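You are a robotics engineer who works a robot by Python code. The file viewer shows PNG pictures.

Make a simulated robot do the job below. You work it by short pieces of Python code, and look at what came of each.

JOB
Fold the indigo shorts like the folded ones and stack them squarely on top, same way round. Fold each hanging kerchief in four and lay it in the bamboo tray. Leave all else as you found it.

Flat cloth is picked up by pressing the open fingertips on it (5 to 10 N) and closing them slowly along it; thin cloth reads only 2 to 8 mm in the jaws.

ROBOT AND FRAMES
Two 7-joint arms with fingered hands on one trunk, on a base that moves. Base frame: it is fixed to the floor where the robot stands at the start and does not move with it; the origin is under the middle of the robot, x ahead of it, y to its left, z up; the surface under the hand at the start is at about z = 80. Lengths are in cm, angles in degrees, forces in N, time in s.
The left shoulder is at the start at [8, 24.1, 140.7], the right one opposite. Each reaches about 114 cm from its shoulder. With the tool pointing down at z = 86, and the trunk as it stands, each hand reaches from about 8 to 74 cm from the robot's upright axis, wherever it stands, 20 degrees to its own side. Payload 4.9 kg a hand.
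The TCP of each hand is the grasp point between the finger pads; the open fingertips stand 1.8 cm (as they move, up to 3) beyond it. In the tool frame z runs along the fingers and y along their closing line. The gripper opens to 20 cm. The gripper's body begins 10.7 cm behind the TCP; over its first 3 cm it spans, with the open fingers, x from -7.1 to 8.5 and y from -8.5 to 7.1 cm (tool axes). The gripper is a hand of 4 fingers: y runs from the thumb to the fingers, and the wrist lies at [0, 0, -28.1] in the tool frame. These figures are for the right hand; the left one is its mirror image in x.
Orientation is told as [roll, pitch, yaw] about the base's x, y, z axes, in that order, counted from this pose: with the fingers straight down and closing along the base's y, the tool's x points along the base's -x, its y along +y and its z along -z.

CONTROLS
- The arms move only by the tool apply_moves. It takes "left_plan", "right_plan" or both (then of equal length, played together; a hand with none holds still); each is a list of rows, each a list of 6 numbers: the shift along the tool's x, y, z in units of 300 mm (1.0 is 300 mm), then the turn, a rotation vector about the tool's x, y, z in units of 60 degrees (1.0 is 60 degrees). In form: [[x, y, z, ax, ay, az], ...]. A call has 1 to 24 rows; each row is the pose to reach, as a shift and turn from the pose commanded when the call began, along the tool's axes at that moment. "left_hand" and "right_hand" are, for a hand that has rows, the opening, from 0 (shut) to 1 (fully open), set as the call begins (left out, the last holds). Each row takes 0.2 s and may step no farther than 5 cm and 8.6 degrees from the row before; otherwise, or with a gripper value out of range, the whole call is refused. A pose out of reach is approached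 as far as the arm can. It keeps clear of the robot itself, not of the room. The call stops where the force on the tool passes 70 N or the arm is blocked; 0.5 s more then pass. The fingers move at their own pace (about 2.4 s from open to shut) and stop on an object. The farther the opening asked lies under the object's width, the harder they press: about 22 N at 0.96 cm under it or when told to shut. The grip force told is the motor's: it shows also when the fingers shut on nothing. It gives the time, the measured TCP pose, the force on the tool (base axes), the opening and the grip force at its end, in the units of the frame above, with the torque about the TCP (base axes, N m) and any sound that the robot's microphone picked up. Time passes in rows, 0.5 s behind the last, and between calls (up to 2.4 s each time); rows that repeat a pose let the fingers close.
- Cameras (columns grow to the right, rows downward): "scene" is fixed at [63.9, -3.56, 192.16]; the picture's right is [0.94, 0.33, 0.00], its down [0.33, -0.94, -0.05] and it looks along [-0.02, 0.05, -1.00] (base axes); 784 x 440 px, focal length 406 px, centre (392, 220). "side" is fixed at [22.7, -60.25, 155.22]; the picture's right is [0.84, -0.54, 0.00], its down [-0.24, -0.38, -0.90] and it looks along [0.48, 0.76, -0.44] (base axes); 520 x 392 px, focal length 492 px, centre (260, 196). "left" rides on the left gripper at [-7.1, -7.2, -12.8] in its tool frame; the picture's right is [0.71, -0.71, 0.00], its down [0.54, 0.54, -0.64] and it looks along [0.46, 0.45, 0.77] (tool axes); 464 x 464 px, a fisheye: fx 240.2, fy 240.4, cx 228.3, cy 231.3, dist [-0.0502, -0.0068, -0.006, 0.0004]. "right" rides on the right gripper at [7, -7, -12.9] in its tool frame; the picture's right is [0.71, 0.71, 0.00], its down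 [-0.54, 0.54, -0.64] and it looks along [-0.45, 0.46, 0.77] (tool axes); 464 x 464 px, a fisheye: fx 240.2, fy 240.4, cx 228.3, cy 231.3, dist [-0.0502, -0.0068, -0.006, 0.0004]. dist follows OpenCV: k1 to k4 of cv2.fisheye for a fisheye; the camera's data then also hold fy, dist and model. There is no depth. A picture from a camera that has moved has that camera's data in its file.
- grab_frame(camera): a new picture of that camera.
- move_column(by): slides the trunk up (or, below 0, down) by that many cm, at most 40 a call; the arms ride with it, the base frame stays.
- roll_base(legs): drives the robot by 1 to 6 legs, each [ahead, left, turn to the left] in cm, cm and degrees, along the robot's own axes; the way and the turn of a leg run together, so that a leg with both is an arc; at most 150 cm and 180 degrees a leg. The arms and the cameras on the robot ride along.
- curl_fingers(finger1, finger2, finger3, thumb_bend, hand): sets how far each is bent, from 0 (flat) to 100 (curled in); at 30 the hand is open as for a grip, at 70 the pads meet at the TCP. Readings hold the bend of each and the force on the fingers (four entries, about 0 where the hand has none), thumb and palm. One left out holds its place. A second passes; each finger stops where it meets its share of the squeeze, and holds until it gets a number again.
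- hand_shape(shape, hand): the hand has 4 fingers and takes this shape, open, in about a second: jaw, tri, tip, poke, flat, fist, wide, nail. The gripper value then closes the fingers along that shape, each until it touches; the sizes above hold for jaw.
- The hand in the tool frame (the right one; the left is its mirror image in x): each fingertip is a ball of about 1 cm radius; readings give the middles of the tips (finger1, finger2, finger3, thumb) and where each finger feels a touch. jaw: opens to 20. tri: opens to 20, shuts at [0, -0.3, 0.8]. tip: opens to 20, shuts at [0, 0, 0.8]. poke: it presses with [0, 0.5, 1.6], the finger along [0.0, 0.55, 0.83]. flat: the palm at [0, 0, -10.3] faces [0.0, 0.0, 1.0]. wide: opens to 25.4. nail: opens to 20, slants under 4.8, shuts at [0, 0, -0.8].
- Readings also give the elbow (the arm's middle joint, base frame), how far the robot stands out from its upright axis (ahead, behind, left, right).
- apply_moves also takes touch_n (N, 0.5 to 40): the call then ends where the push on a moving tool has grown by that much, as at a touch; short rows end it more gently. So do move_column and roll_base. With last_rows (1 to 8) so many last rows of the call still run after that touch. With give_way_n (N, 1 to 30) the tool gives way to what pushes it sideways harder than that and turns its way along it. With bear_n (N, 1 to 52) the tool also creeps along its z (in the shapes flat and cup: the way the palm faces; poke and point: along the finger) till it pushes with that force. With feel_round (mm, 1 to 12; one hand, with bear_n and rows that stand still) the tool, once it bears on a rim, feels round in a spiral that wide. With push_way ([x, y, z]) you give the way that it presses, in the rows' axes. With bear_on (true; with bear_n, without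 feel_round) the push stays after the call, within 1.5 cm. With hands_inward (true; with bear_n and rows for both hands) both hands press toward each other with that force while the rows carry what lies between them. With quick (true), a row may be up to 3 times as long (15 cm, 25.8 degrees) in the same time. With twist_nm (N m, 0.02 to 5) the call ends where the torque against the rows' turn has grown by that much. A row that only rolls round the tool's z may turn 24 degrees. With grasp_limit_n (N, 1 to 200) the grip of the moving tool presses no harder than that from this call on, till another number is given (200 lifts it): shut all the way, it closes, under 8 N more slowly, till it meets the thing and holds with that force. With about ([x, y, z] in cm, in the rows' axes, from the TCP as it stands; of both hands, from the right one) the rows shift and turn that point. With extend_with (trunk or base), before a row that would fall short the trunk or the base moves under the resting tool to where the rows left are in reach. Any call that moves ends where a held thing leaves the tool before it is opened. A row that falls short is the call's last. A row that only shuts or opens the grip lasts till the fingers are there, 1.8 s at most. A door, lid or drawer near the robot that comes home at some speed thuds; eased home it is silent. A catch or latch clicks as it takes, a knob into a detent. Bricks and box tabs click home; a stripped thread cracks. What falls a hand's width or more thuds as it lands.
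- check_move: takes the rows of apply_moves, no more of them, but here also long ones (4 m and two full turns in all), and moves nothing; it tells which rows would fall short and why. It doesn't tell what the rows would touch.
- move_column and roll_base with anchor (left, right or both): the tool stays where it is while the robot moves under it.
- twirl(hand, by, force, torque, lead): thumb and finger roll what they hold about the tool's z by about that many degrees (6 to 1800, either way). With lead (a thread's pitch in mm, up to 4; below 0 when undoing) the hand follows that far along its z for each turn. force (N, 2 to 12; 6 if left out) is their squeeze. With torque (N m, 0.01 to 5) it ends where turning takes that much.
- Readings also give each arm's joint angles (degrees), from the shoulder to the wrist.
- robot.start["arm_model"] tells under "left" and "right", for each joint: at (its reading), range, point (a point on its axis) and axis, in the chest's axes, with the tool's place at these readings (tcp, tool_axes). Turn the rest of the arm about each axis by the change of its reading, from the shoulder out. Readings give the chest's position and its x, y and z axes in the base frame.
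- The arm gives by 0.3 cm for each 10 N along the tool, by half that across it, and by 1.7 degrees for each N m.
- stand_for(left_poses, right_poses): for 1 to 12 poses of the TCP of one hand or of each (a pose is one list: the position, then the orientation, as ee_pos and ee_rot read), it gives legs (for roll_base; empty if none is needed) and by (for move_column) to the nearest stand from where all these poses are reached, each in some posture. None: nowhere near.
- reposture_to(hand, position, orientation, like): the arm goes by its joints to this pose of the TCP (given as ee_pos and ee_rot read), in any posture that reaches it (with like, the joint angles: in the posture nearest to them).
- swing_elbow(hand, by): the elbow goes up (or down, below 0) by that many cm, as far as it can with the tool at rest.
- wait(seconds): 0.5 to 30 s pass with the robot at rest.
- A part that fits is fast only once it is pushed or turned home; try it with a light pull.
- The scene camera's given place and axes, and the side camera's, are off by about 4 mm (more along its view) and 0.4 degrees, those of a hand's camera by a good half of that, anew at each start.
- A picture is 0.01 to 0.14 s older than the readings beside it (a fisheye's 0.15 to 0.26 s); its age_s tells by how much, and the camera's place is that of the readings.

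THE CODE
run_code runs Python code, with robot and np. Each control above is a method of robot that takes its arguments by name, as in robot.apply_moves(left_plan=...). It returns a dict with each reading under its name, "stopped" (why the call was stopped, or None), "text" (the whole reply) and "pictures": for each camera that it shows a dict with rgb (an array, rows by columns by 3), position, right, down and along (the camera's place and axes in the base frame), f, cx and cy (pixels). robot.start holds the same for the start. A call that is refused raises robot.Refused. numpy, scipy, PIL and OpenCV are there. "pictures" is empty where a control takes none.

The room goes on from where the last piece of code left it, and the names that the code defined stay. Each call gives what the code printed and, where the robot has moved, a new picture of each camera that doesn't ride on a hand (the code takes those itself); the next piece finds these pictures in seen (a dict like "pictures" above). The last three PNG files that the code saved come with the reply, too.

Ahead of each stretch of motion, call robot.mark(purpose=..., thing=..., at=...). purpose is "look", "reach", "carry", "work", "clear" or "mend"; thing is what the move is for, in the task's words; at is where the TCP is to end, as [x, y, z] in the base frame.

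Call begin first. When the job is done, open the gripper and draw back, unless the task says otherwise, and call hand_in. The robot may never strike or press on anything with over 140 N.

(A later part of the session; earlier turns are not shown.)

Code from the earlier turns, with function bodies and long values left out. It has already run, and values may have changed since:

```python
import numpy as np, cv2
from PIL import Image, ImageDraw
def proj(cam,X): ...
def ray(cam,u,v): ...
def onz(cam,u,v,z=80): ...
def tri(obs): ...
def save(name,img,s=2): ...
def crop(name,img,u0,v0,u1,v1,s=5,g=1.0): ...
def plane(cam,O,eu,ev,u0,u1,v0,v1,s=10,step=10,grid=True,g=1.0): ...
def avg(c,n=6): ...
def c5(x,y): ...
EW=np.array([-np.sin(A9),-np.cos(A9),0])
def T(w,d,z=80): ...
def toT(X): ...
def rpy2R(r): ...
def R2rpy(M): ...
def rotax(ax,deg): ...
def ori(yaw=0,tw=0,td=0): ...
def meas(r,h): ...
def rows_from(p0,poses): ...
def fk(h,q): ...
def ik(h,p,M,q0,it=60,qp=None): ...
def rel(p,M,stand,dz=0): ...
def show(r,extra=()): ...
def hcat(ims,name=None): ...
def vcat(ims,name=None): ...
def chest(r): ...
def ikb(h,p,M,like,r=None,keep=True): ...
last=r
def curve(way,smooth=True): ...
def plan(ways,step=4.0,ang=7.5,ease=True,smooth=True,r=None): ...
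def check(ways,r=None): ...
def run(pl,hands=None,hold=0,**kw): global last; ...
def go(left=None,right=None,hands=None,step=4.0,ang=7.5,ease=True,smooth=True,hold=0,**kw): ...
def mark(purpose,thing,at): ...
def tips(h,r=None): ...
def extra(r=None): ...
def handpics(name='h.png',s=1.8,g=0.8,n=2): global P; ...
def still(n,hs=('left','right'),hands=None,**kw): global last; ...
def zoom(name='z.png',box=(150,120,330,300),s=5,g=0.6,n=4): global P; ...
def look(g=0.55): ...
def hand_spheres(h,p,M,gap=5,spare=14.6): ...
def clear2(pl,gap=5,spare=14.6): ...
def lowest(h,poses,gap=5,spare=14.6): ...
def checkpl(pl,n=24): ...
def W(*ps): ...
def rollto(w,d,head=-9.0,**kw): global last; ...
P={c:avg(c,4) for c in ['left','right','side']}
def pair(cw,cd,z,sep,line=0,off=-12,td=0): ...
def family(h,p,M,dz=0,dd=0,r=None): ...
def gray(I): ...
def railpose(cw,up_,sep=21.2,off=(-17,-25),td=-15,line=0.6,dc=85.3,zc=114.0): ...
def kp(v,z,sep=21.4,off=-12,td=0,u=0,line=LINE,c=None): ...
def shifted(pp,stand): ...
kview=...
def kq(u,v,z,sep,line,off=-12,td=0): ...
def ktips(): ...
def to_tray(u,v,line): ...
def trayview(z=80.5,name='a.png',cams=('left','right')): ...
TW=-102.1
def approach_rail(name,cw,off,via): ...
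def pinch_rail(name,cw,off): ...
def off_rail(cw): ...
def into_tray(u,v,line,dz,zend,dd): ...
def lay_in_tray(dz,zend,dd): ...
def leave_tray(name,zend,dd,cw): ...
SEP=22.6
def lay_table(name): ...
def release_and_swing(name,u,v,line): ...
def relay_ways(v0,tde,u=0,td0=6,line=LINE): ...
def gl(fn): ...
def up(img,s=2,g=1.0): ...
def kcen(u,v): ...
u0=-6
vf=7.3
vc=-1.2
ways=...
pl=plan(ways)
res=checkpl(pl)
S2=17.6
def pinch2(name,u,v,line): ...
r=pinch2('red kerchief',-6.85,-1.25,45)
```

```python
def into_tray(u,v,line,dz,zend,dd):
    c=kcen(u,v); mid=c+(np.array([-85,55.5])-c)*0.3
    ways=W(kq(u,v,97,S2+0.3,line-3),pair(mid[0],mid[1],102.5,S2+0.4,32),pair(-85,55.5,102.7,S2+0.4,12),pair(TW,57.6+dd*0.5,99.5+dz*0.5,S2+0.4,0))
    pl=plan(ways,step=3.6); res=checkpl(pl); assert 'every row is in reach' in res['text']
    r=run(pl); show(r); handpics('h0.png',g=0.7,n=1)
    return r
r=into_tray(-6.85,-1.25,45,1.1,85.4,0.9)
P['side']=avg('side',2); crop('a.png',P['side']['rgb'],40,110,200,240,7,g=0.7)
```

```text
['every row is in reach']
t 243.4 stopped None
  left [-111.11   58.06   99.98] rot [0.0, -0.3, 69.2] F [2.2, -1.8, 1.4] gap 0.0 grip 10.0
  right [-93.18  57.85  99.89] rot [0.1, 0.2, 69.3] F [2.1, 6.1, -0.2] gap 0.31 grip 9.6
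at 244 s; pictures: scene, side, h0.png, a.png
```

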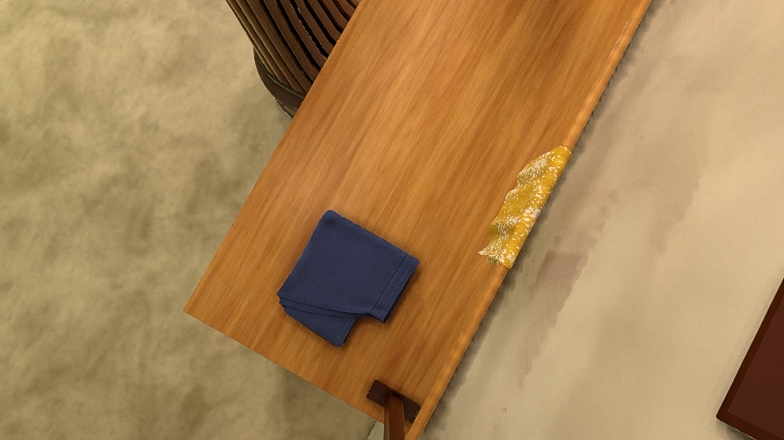

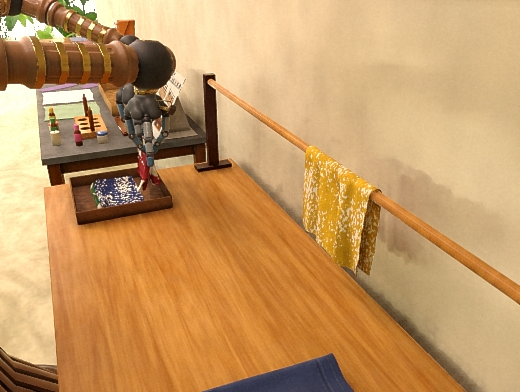

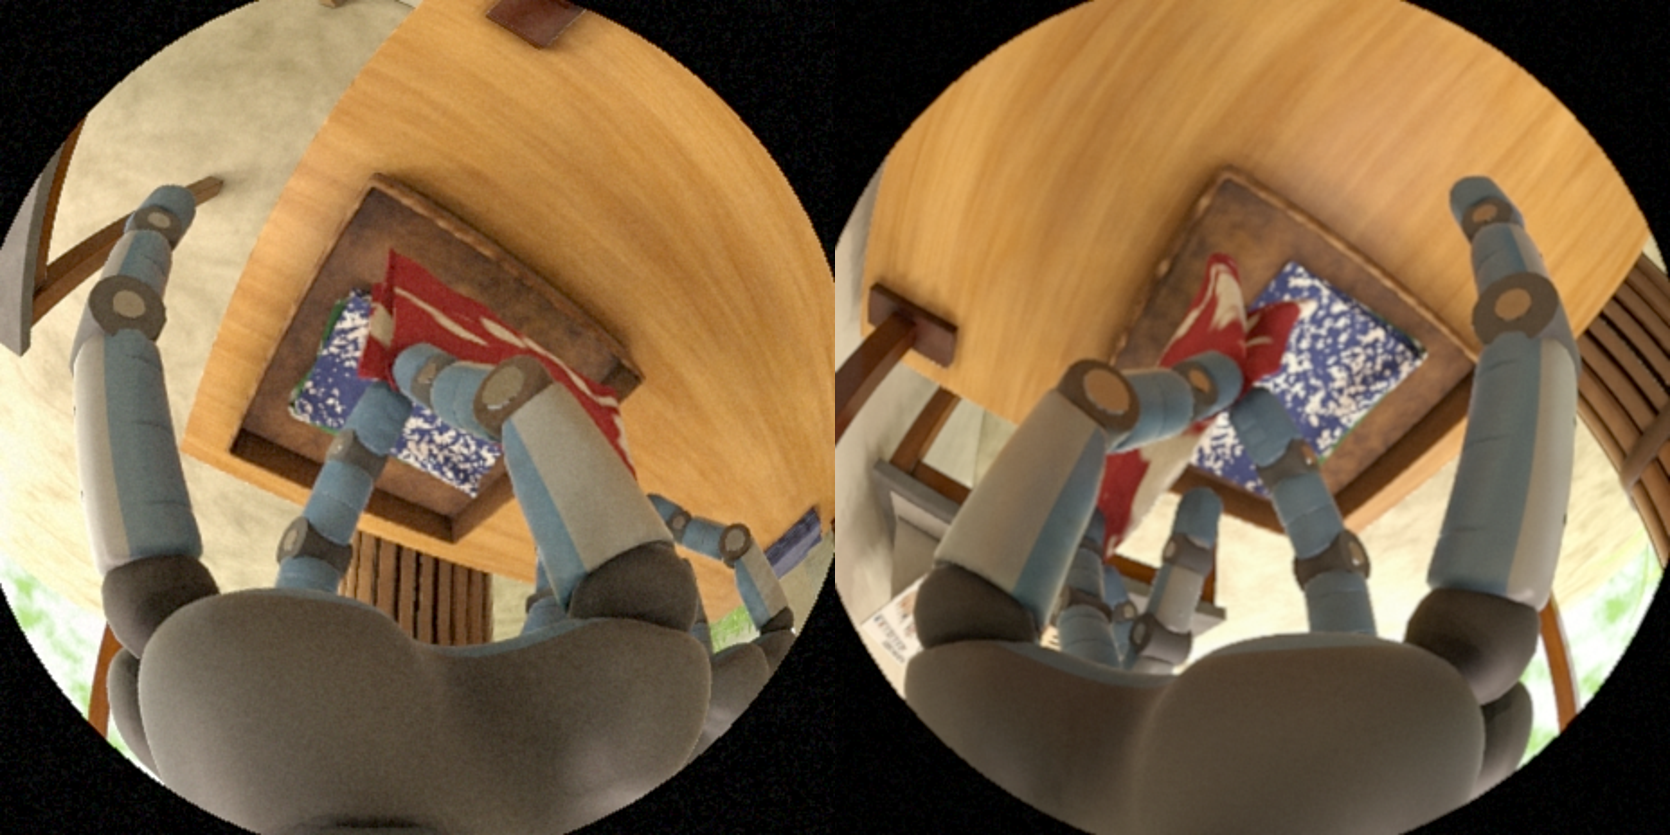

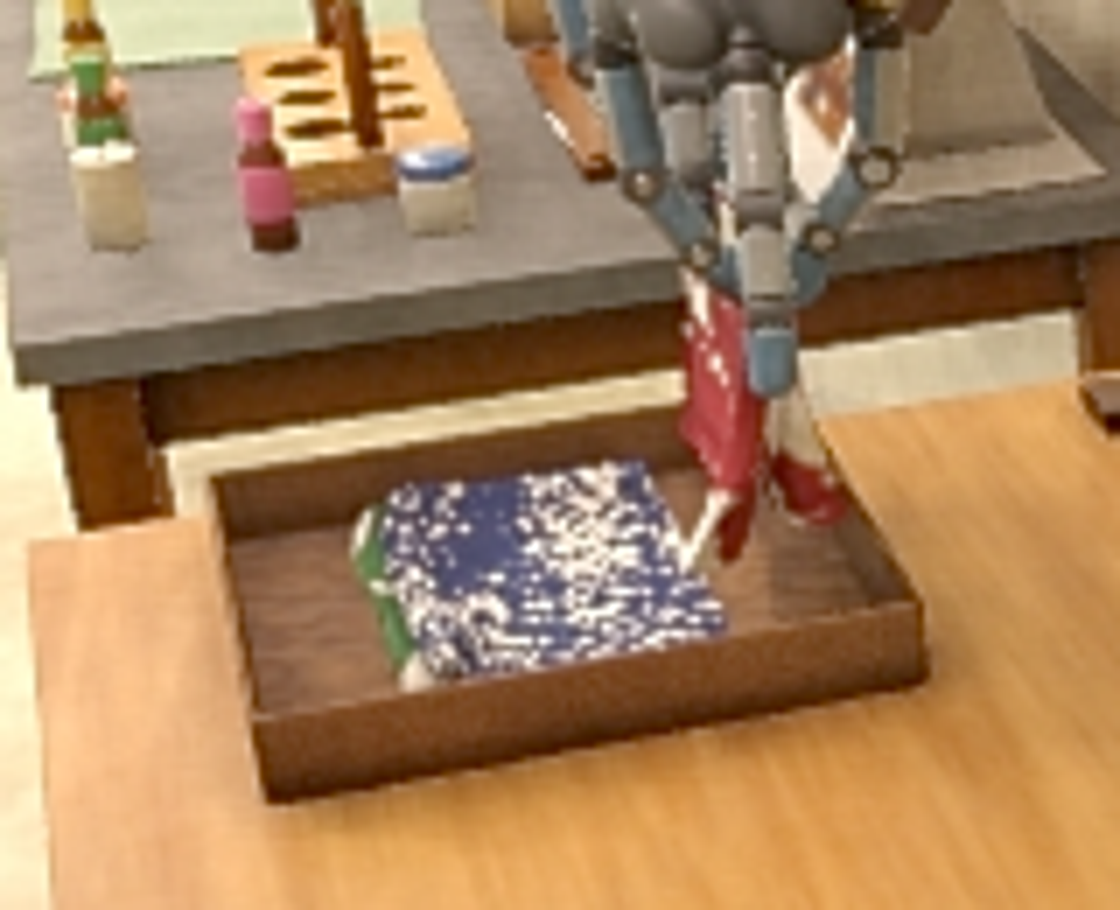

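```python
import cv2
def ray_(pic,px,py):
    if 'dist' in pic and pic.get('model','')=='fisheye' or (pic['rgb'].shape[0]==464):
        K=np.array([[240.2,0,228.3],[0,240.4,231.3],[0,0,1]]); D=np.array([-0.0502,-0.0068,-0.006,0.0004])
        x,y=cv2.fisheye.undistortPoints(np.array([[[px,py]]],float),K,D)[0,0]
    else: x,y=(px-pic['cx'])/pic['f'],(py-pic['cy'])/pic['f']
    v=x*np.array(pic['right'])+y*np.array(pic['down'])+np.array(pic['along']); return np.array(pic['position']),v/np.linalg.norm(v)
def tri_(*obs):
    A=np.zeros((3,3)); b=np.zeros(3); R=[ray_(*o) for o in obs]
    for o,v in R: Q=np.eye(3)-np.outer(v,v); A+=Q; b+=Q@o
    x=np.linalg.solve(A,b); return np.round(toT(x),1),[round(float(np.linalg.norm(np.cross(x-o,v))),2) for o,v in R]
print('near',tri_((P['side'],40+685/7,110+570/7),(P['right'],(1312-835)/1.8,302/1.8)))
print('far',tri_((P['side'],40+825/7,110+520/7),(P['right'],(1218-835)/1.8,255/1.8)))
zoom(box=(140,110,320,290),s=4.5,g=0.7,n=3)
```

```text
near (array([-92. ,  52.6,  85.4]), [0.06, 0.06])
far (array([-92.4,  59.7,  86.4]), [0.36, 0.36])
at 247 s; pictures: z.png
```

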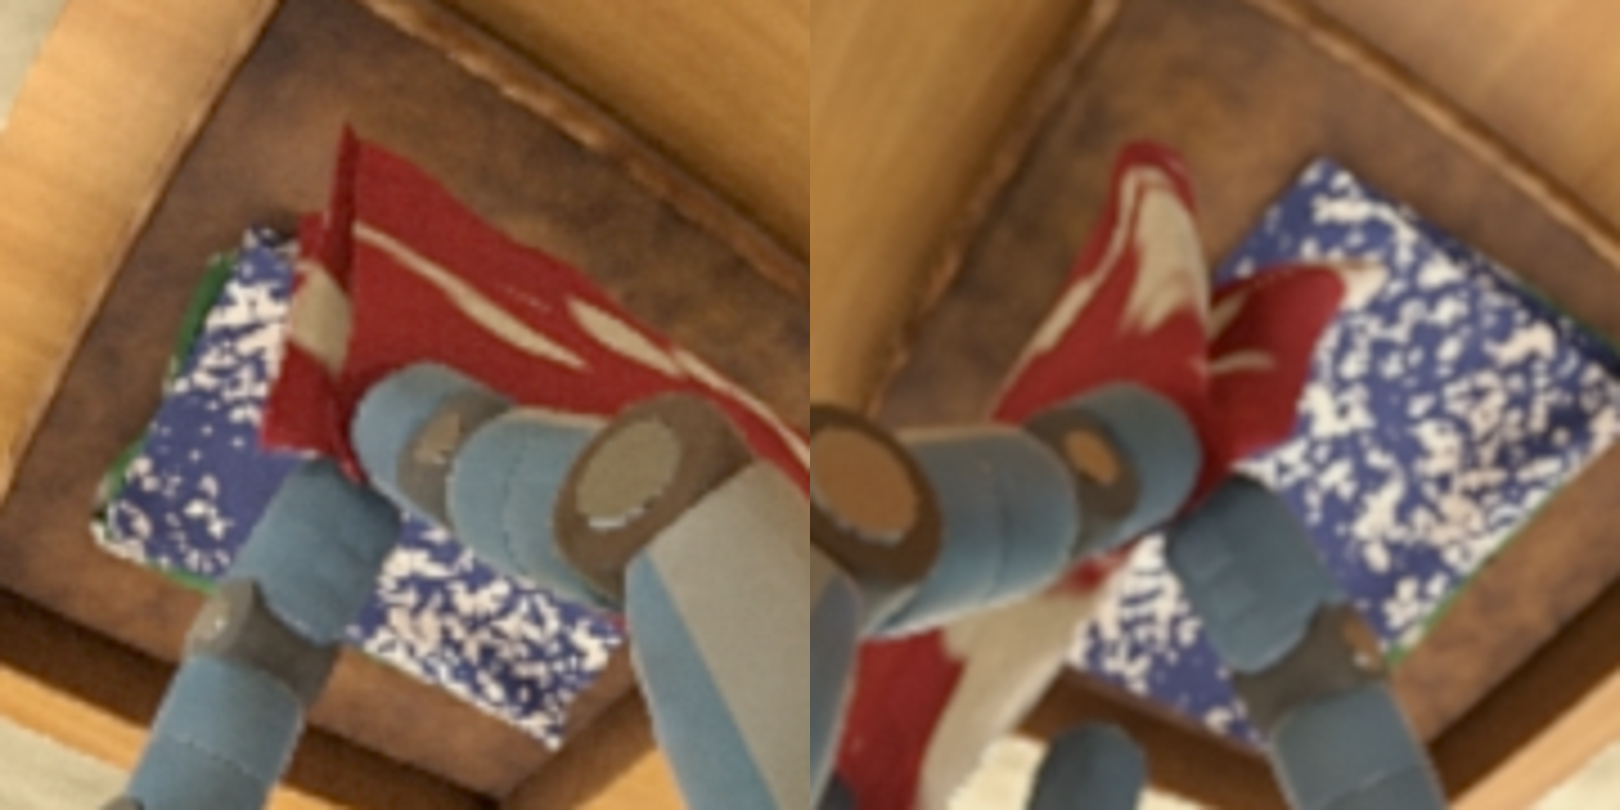

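```python
S4=S2+0.4
ways=W(pair(TW,57.6,98.8,S4,0,-12,-12),pair(TW,57.0,97.3,S4,0,-12,-24))
rest=W(pair(TW,53,95.6,S4,0,-12,-24),pair(TW,49.5,92.6,S4,0,-12,-21),pair(TW,46,89.6,S4,0,-12,-17),pair(TW,43.5,87.2,S4,0,-12,-14),pair(TW,42.3,85.4,S4,0,-12,-12))
res=checkpl(plan({h:ways[h]+rest[h] for h in ways},step=1.8)); assert 'every row is in reach' in res['text']
r=run(plan(ways,step=1.8,ang=5)); show(r)
zoom(box=(120,100,340,320),s=3.7,g=0.7,n=2)
P['side']=avg('side',2); crop('a.png',P['side']['rgb'],40,110,200,240,7,g=0.7)
```

```text
['every row is in reach']
t 251.1 stopped None
  left [-111.07   56.96   97.28] rot [-23.7, -4.4, 69.6] F [0.7, -1.4, 2.4] gap 0.0 grip 9.2
  right [-93.04  56.99  97.36] rot [-23.7, -4.9, 70.2] F [1.4, 5.5, -1.8] gap 0.31 grip 9.9
at 252 s; pictures: scene, side, z.png, a.png
```

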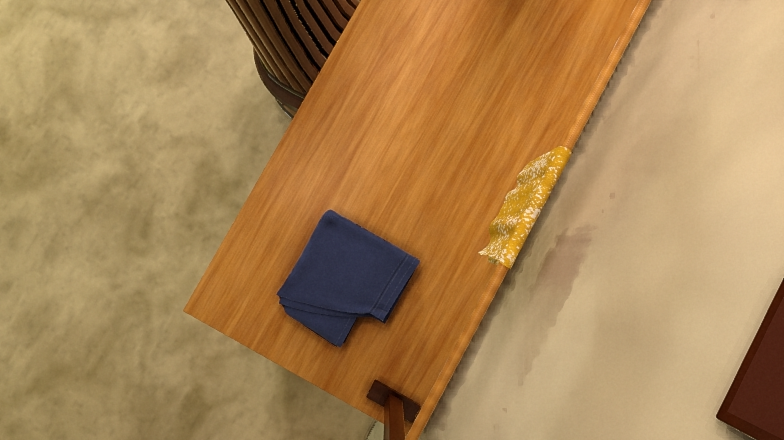

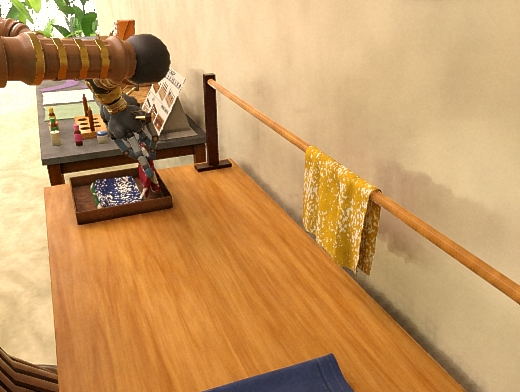

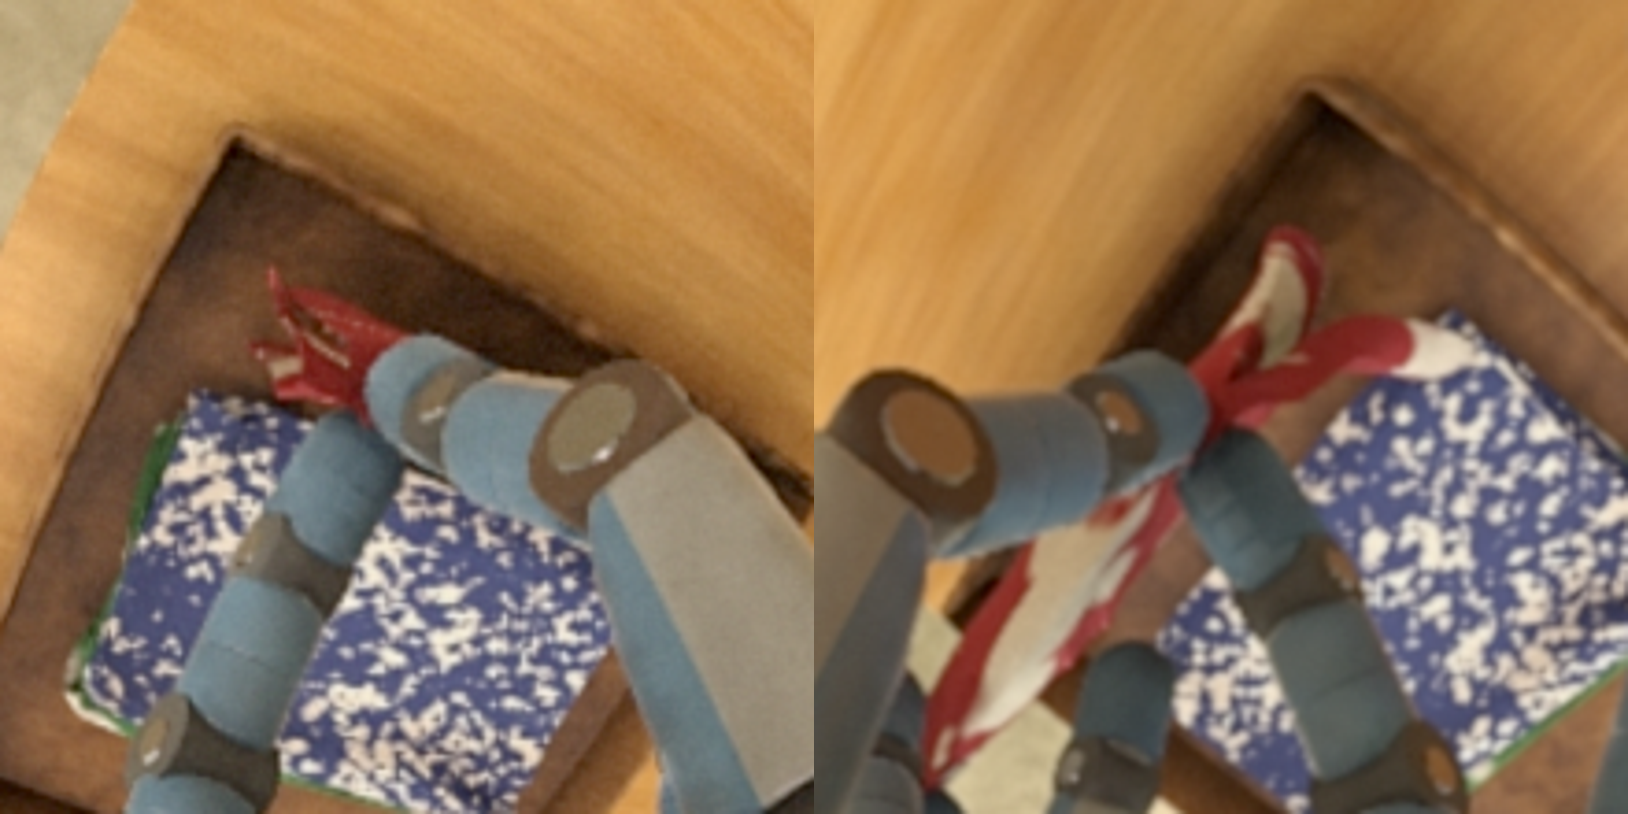

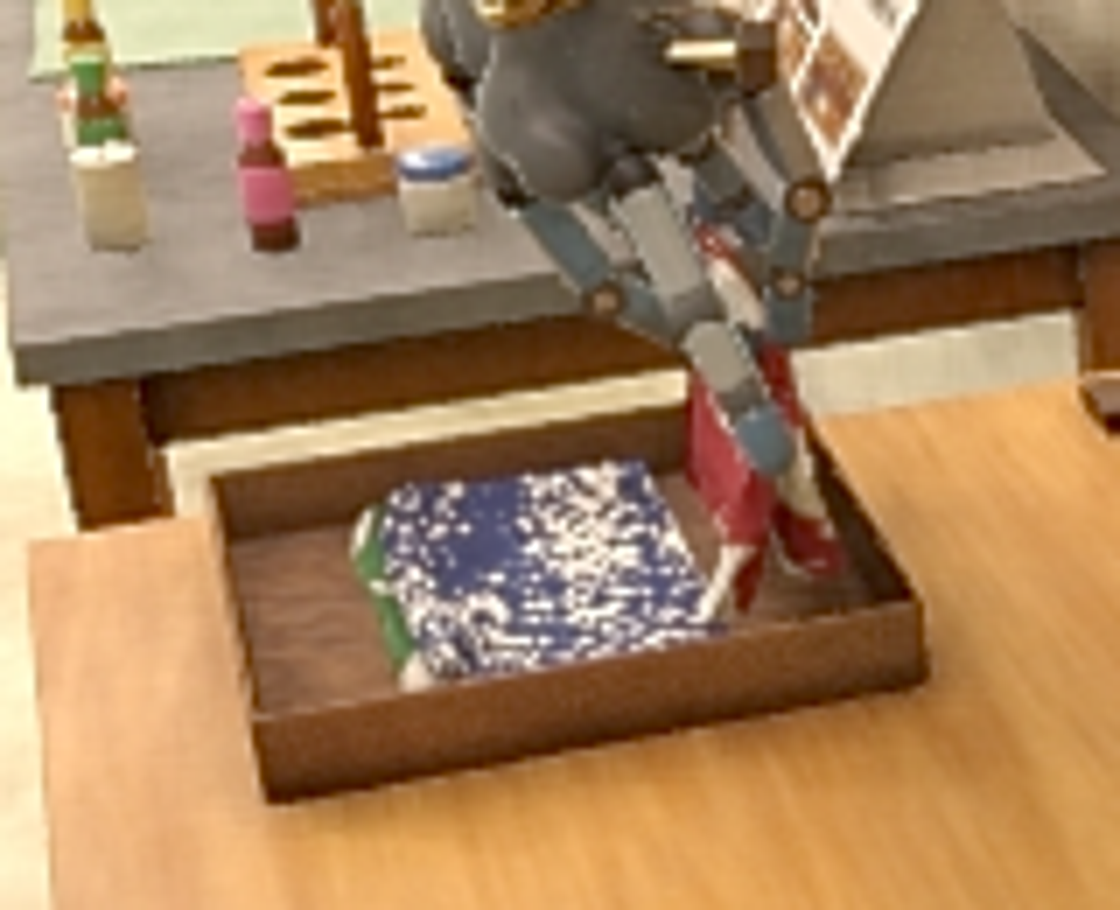

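```python
print('near',tri_((P['side'],40+703/7,110+622/7),(P['right'],120+(1470-814)/3.7,100+352/3.7)))
print('far',tri_((P['side'],40+835/7,110+570/7),(P['right'],120+(1290-814)/3.7,100+232/3.7)))
o,v=ray_(P['right'],120+(1455-814)/3.7,100+312/3.7)
for z in (81,81.5,82): print('blue corner',toT(o+v*(z-o[2])/v[2]))
```

```text
near (array([-91.7,  53.1,  82.8]), [0.02, 0.02])
far (array([-92.2,  59.8,  84. ]), [0.25, 0.25])
blue corner [-91.43  54.17  81.  ]
blue corner [-91.3   54.22  81.5 ]
blue corner [-91.18  54.26  82.  ]
at 252 s; pictures: none, as the robot has not moved
```

```python
ways=W(pair(TW,58.5,96.4,S4,0,-12,-24),pair(TW,58.0,95.3,S4,0,-12,-24),pair(TW,54.5,95.0,S4,0,-12,-24),pair(TW,50,93.4,S4,0,-12,-22),pair(TW,45.6,90.4,S4,0,-12,-18),pair(TW,42.4,87.5,S4,0,-12,-14),pair(TW,40.9,85.4,S4,0,-12,-12))
pl=plan(ways,step=1.6); res=checkpl(pl); assert 'every row is in reach' in res['text']
r=run(pl); show(r); handpics(g=0.7,n=2); trayview(82)
P['side']=avg('side',2); crop('s.png',P['side']['rgb'],40,110,200,240,7,g=0.7)
```

```text
['every row is in reach']
t 255.4 stopped None
  left [-111.15   40.88   85.45] rot [-11.6, -2.6, 69.6] F [2.1, -2.1, 2.0] gap 0.0 grip 9.4
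  right [-93.17  40.85  85.39] rot [-11.9, -2.4, 69.1] F [1.6, 4.8, 0.0] gap 0.31 grip 10.3
at 255 s; pictures: scene, side, h.png, a.png, s.png
```

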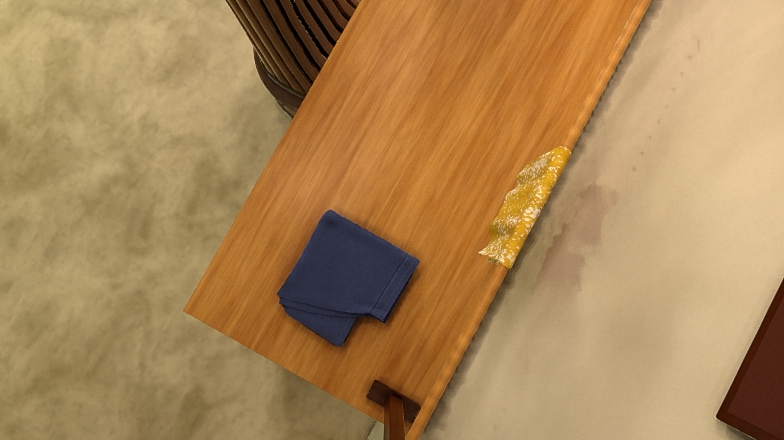

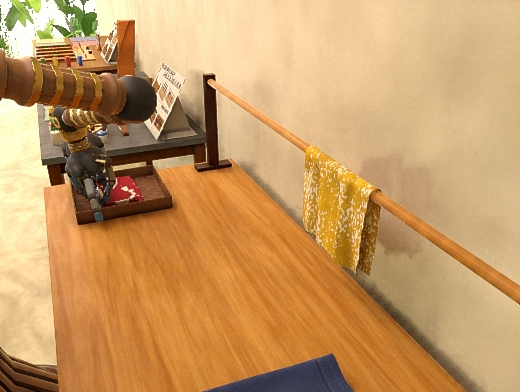

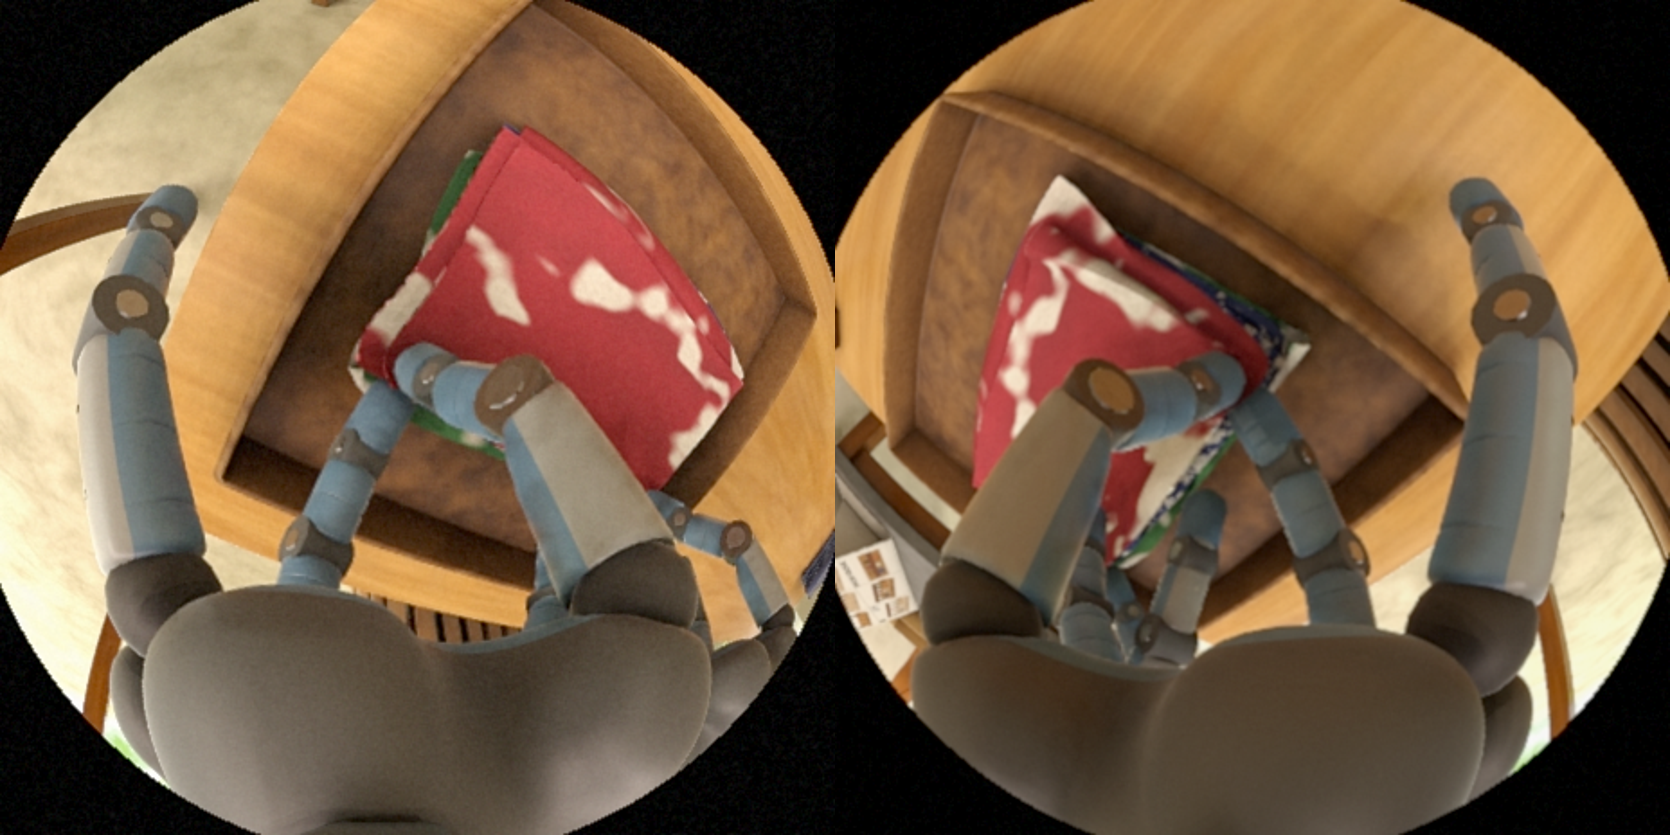

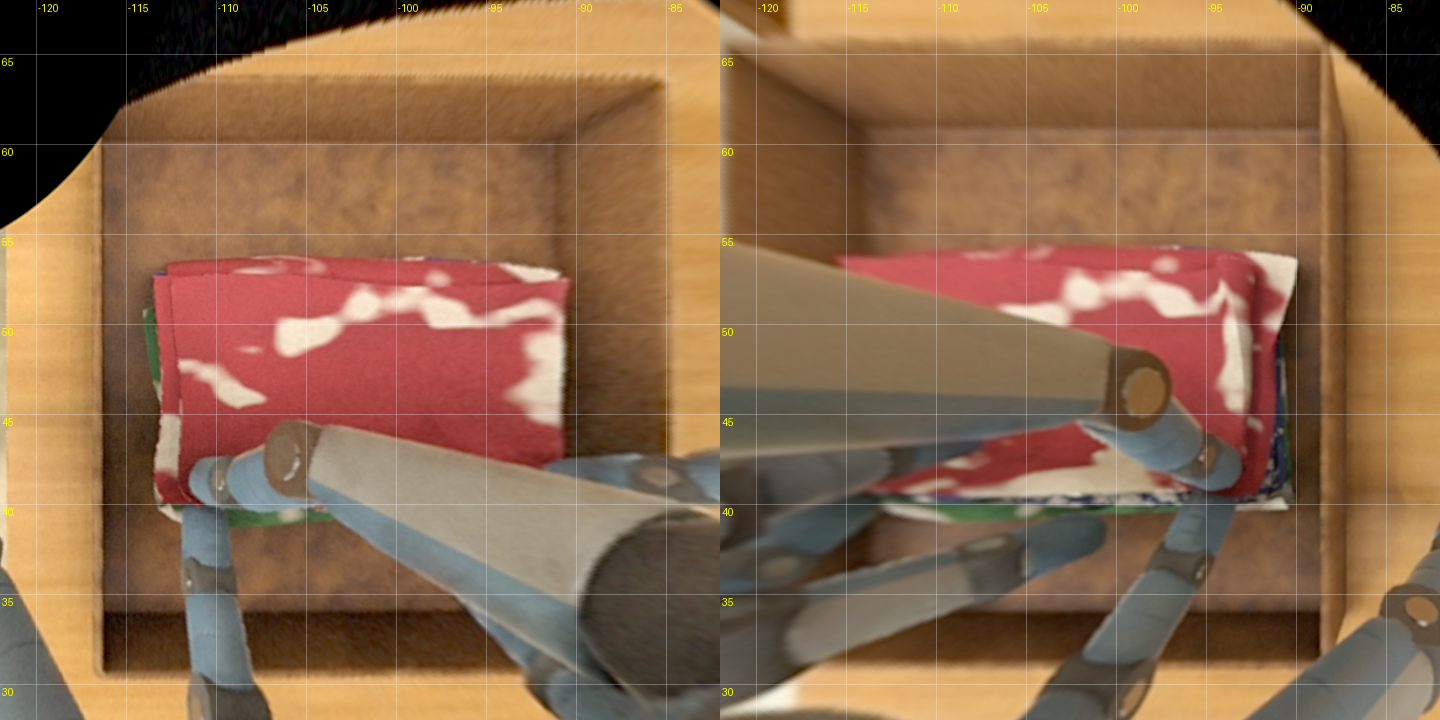

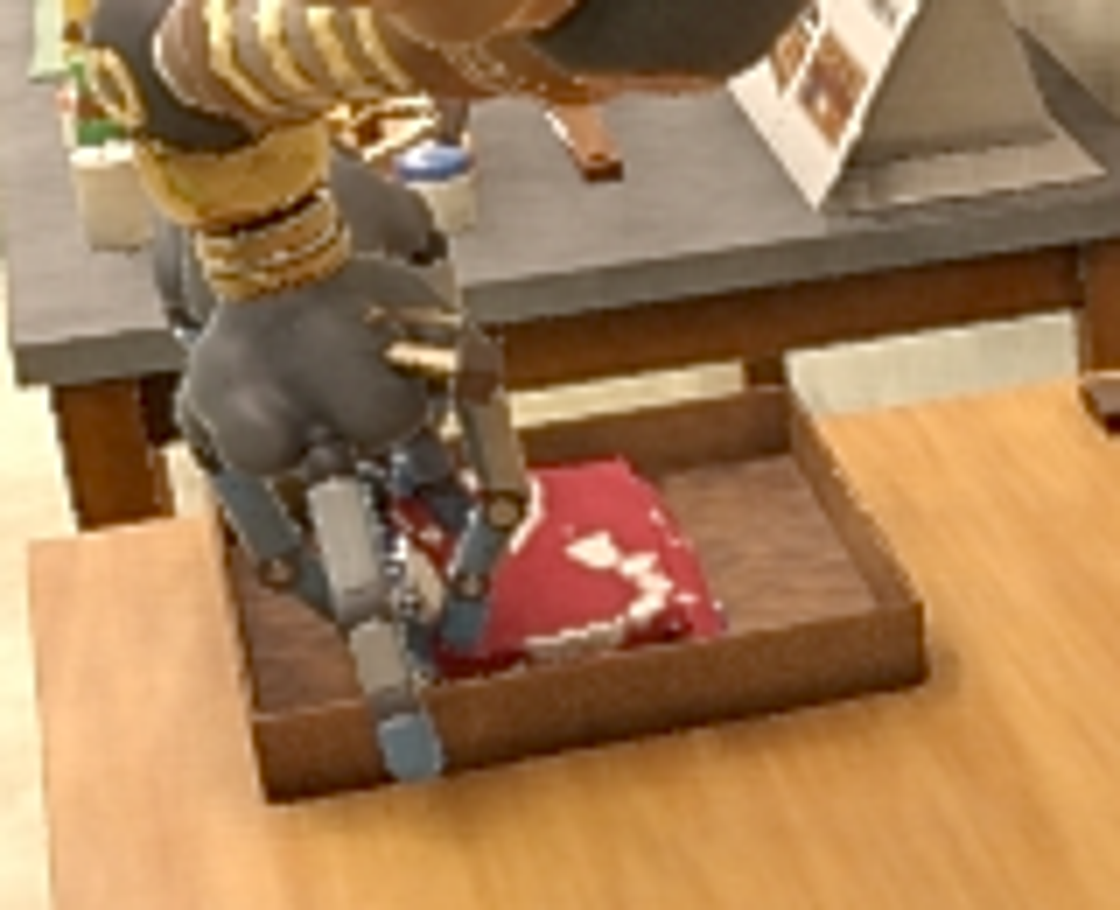

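```python
def leave_tray(name,zend,de,endp):
    mark('clear',name,endp['right'][0])
    go(**W(pair(TW,de-0.3,zend+0.3,S4,0,-12,-12)),hands=dict(left=0.13,right=0.13),hold=1)
    ways=W(pair(TW,de-0.4,zend+4,S4,0,-12,-9),pair(TW+1,de+1.6,95,19,0,-13,-6),endp)
    pl=plan(ways); res=checkpl(pl); assert 'every row is in reach' in res['text']
    r=run(pl); show(r); handpics(g=0.7,n=2); trayview(81+(zend-84.3)); return r
r=leave_tray('red kerchief',85.4,40.9,pair(-88,50,103,20,0,-15,-6))
cw=-25.5
for st in [(-45,0.5),(-41,0.5),(-38,0.5)]:
    seq=[pair(st[0]-8,60,112,20.8,0,-17,-10),pair(cw-3,74,119.7,21.2,0,-18,-14),pair(cw,83.7,120,21.2,0,-18,-15),railpose(cw,1.3,off=(-18,-18),line=0.3),pair(cw,83.6,123,21.3,0,-14,-15),pair(cw+0.3,82.5,130,21.5,0,-13,-15),pair(cw+0.3,78,136,21.5,-2,-12,-14)]
    print(st); checkpl(plan(W(*[shifted(p_,st) for p_ in seq])))
```

```text
['every row is in reach']
t 259.1 stopped None
  left [-97.86  49.95 103.09] rot [-6.0, -1.6, 66.1] F [0.8, -0.3, 1.1] gap 2.55 grip 0.0
  right [-77.81  50.22 102.84] rot [-5.3, -1.7, 66.5] F [1.9, 3.4, -1.2] gap 2.55 grip 0.1
(-45, 0.5)
['every row is in reach']
(-41, 0.5)
['every row is in reach']
(-38, 0.5)
['every row is in reach']
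at 259 s; pictures: scene, side, h.png, a.png
```

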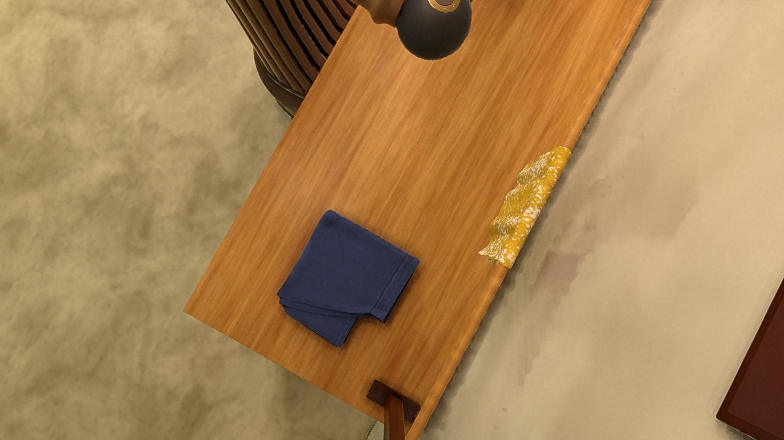

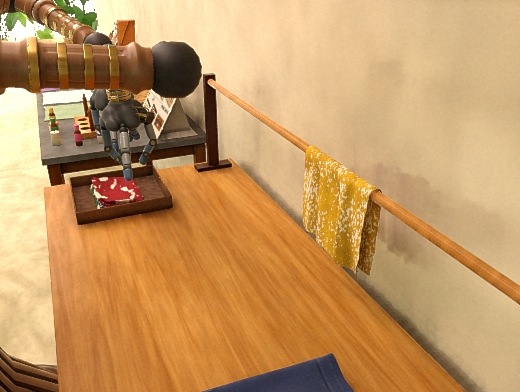

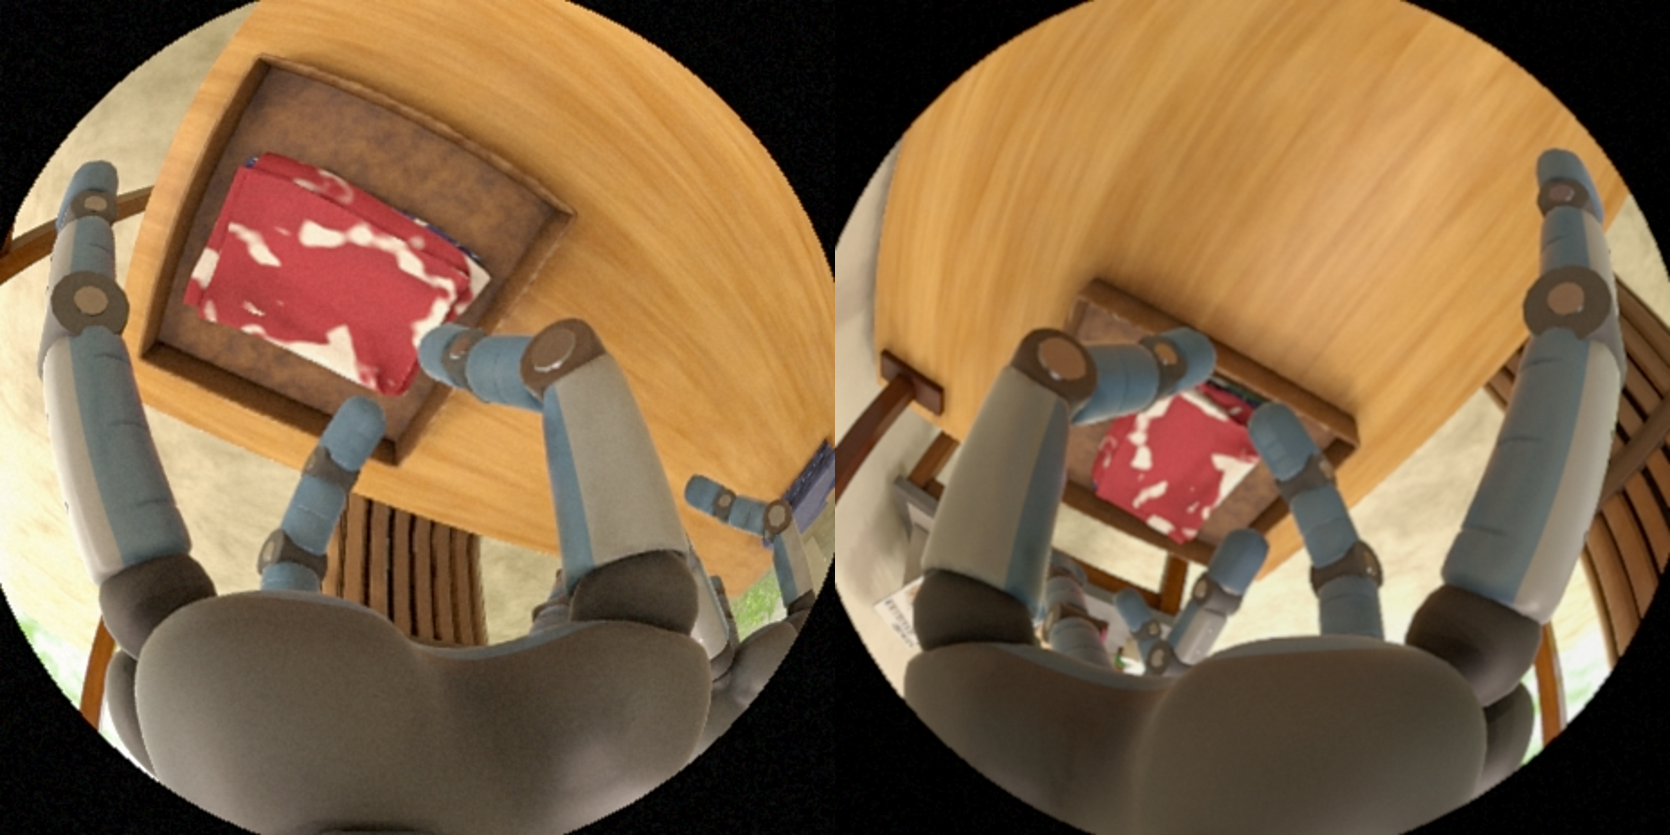

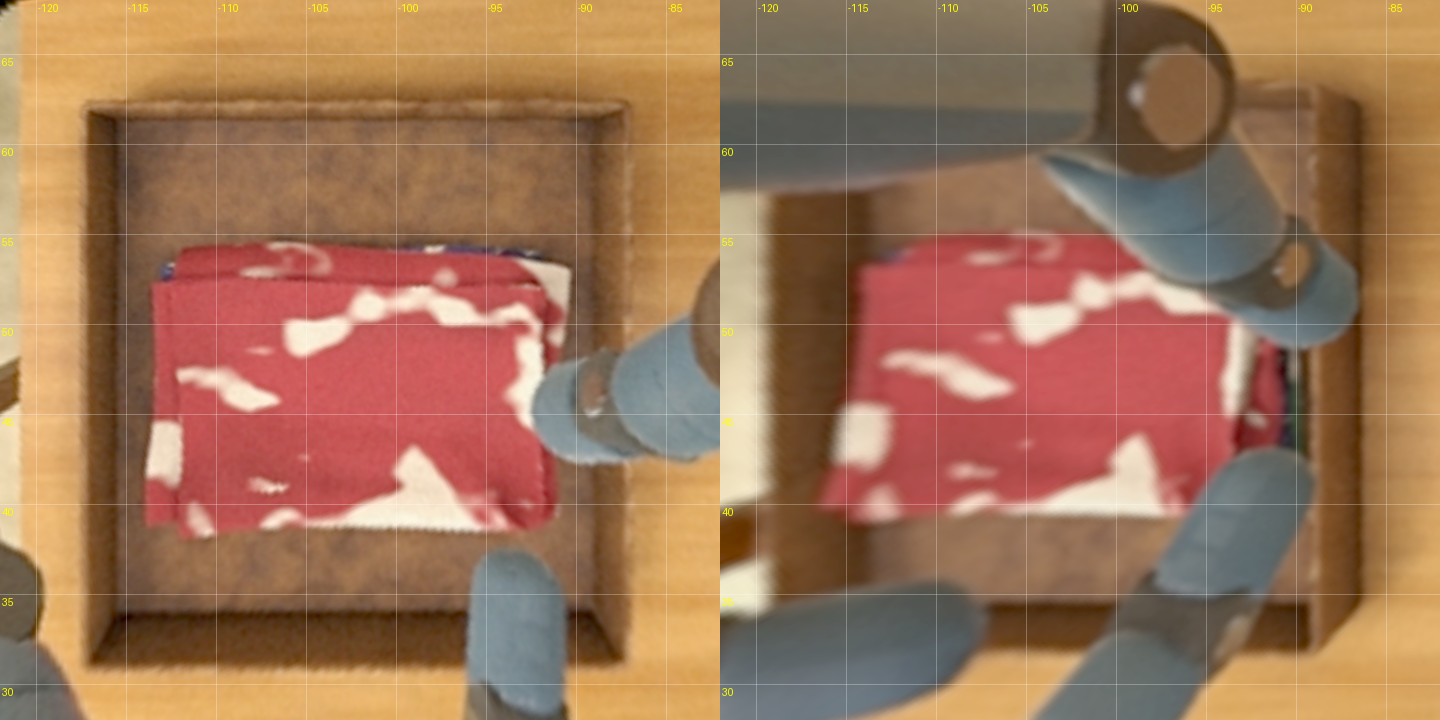

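```python
P['side']=avg('side',6); P['scene']=avg('scene',6)
crop('a.png',P['side']['rgb'],290,135,400,290,7,g=0.9)
crop('s.png',P['scene']['rgb'],465,135,585,280,7,g=0.9)
hcat([Image.open('a.png'),Image.open('s.png')],'a.png')
import os; os.remove('s.png')
```

```text
at 259 s; pictures: a.png
```

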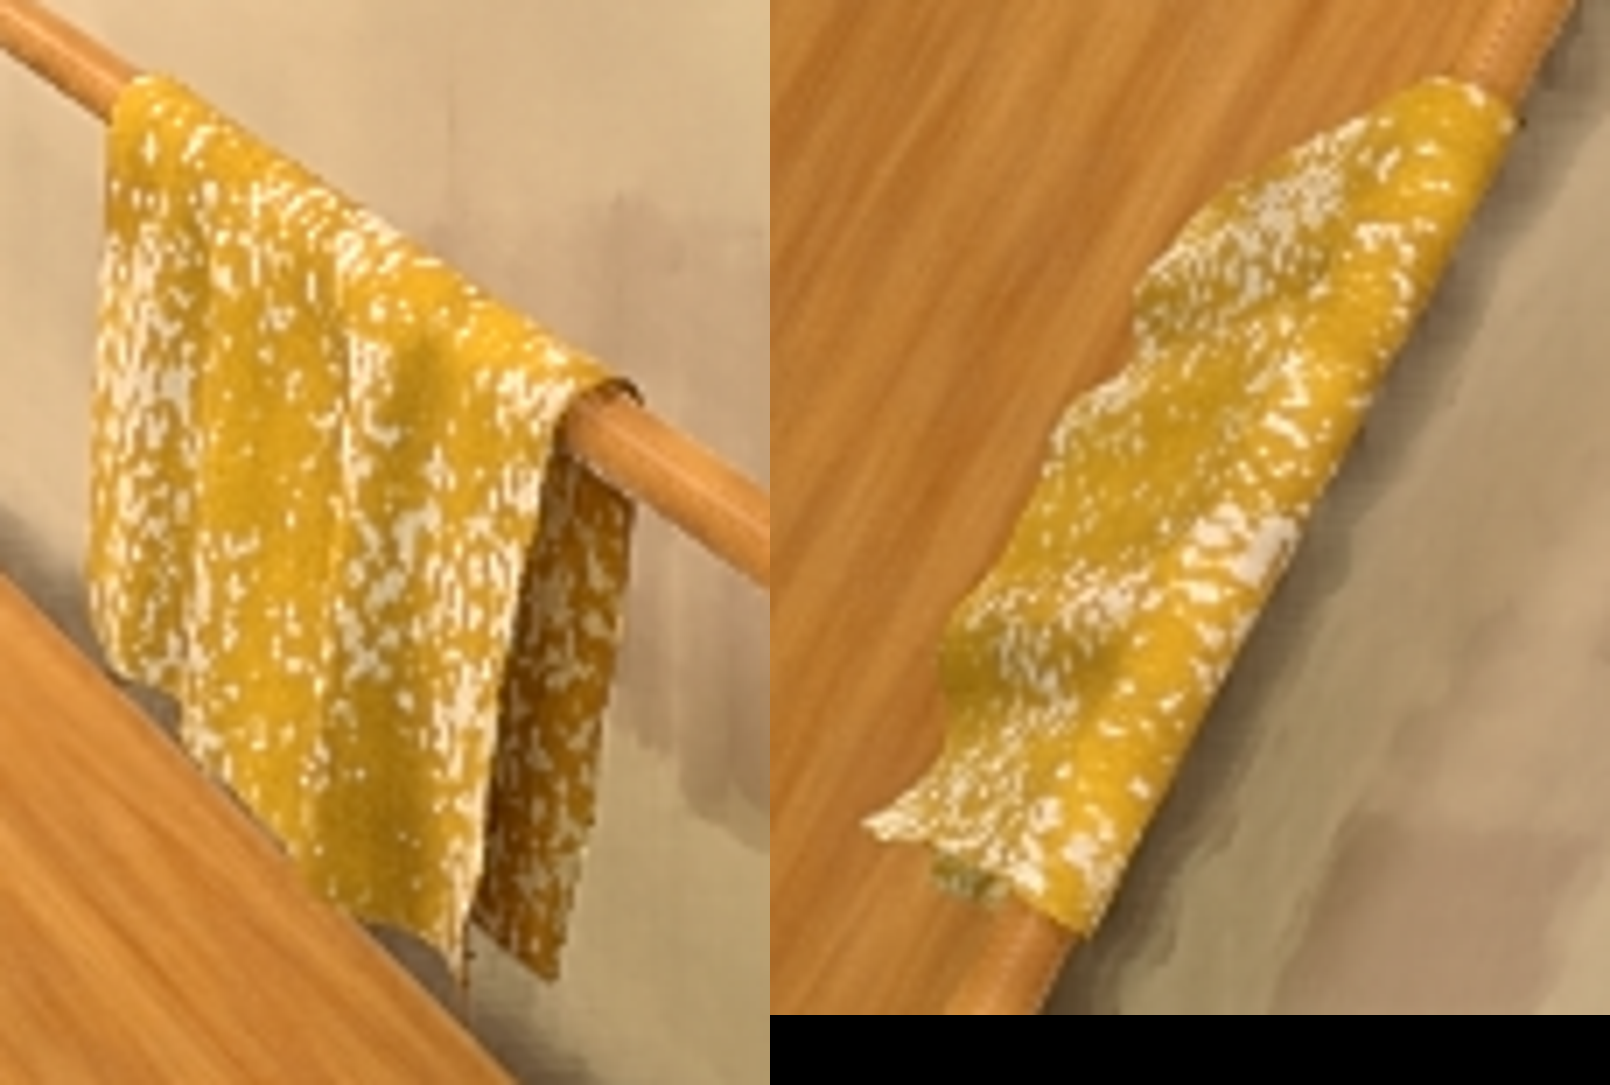

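```python
sp=lambda x,y:(P['side'],290+x/7-0.5,135+y/7-0.5); sc=lambda x,y:(P['scene'],465+(x-770)/7-0.5,135+y/7-0.5)
print('front corner',tri_(sp(460,985),sc(862,824)))
print('back corner',tri_(sp(556,982),sc(928,884)))
print('top right',tri_(sp(610,378),sc(1070,928)))
print('top left',tri_(sp(150,75),sc(1475,88)))
# corners on the plane w=const
for nm,o_ in (('front',sp(460,985)),('back',sp(556,982))):
    o,v=ray_(*o_)
    for w_ in (-13.5,-12.7,-12):
        t=(w_-toT(o)[0])/(v@EW); print(nm,toT(o+t*v))
```

```text
front corner (array([-13.6,  83.2,  95. ]), [0.27, 0.27])
back corner (array([-12.9,  86.2,  94.8]), [0.25, 0.25])
top right (array([-12.4,  85.3, 115.1]), [0.12, 0.12])
top left (array([-37.7,  84.7, 115.2]), [0.48, 0.48])
front [-13.5   83.49  95.01]
front [-12.7   82.89  95.71]
front [-12.    82.37  96.32]
back [-13.5   86.99  94.13]
back [-12.7   86.36  94.83]
back [-12.    85.8   95.45]
at 259 s; pictures: none, as the robot has not moved
```

```python
cw=-25.2
mark('reach','yellow kerchief',railpose(cw,1.45,off=(-18,-18))['right'][0])
rollto(-43,0.5)
r=approach_rail('yellow kerchief',cw,(-18,-18),[pair(-49,61,112,20.8,0,-17,-10),pair(-31,74,119.7,21.2,0,-18,-14)])
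```

```text
base [-43.36   1.12   0.  ] -9.0 None
['every row is in reach']
2.6
t 265.8 stopped None
  left [-35.98  83.7  120.01] rot [-14.3, -4.6, 63.8] F [-0.1, 0.1, 1.7] gap 4.81 grip 0.1
  right [-14.81  83.66 119.94] rot [-14.3, -4.8, 63.6] F [1.2, 2.6, -0.7] gap 4.94 grip 0.0
[array([-40.47,  89.2 , 134.77]), array([ -5.58,  84.6 , 132.77])]
at 266 s; pictures: scene, side, t1.png, t2.png, a.png
```

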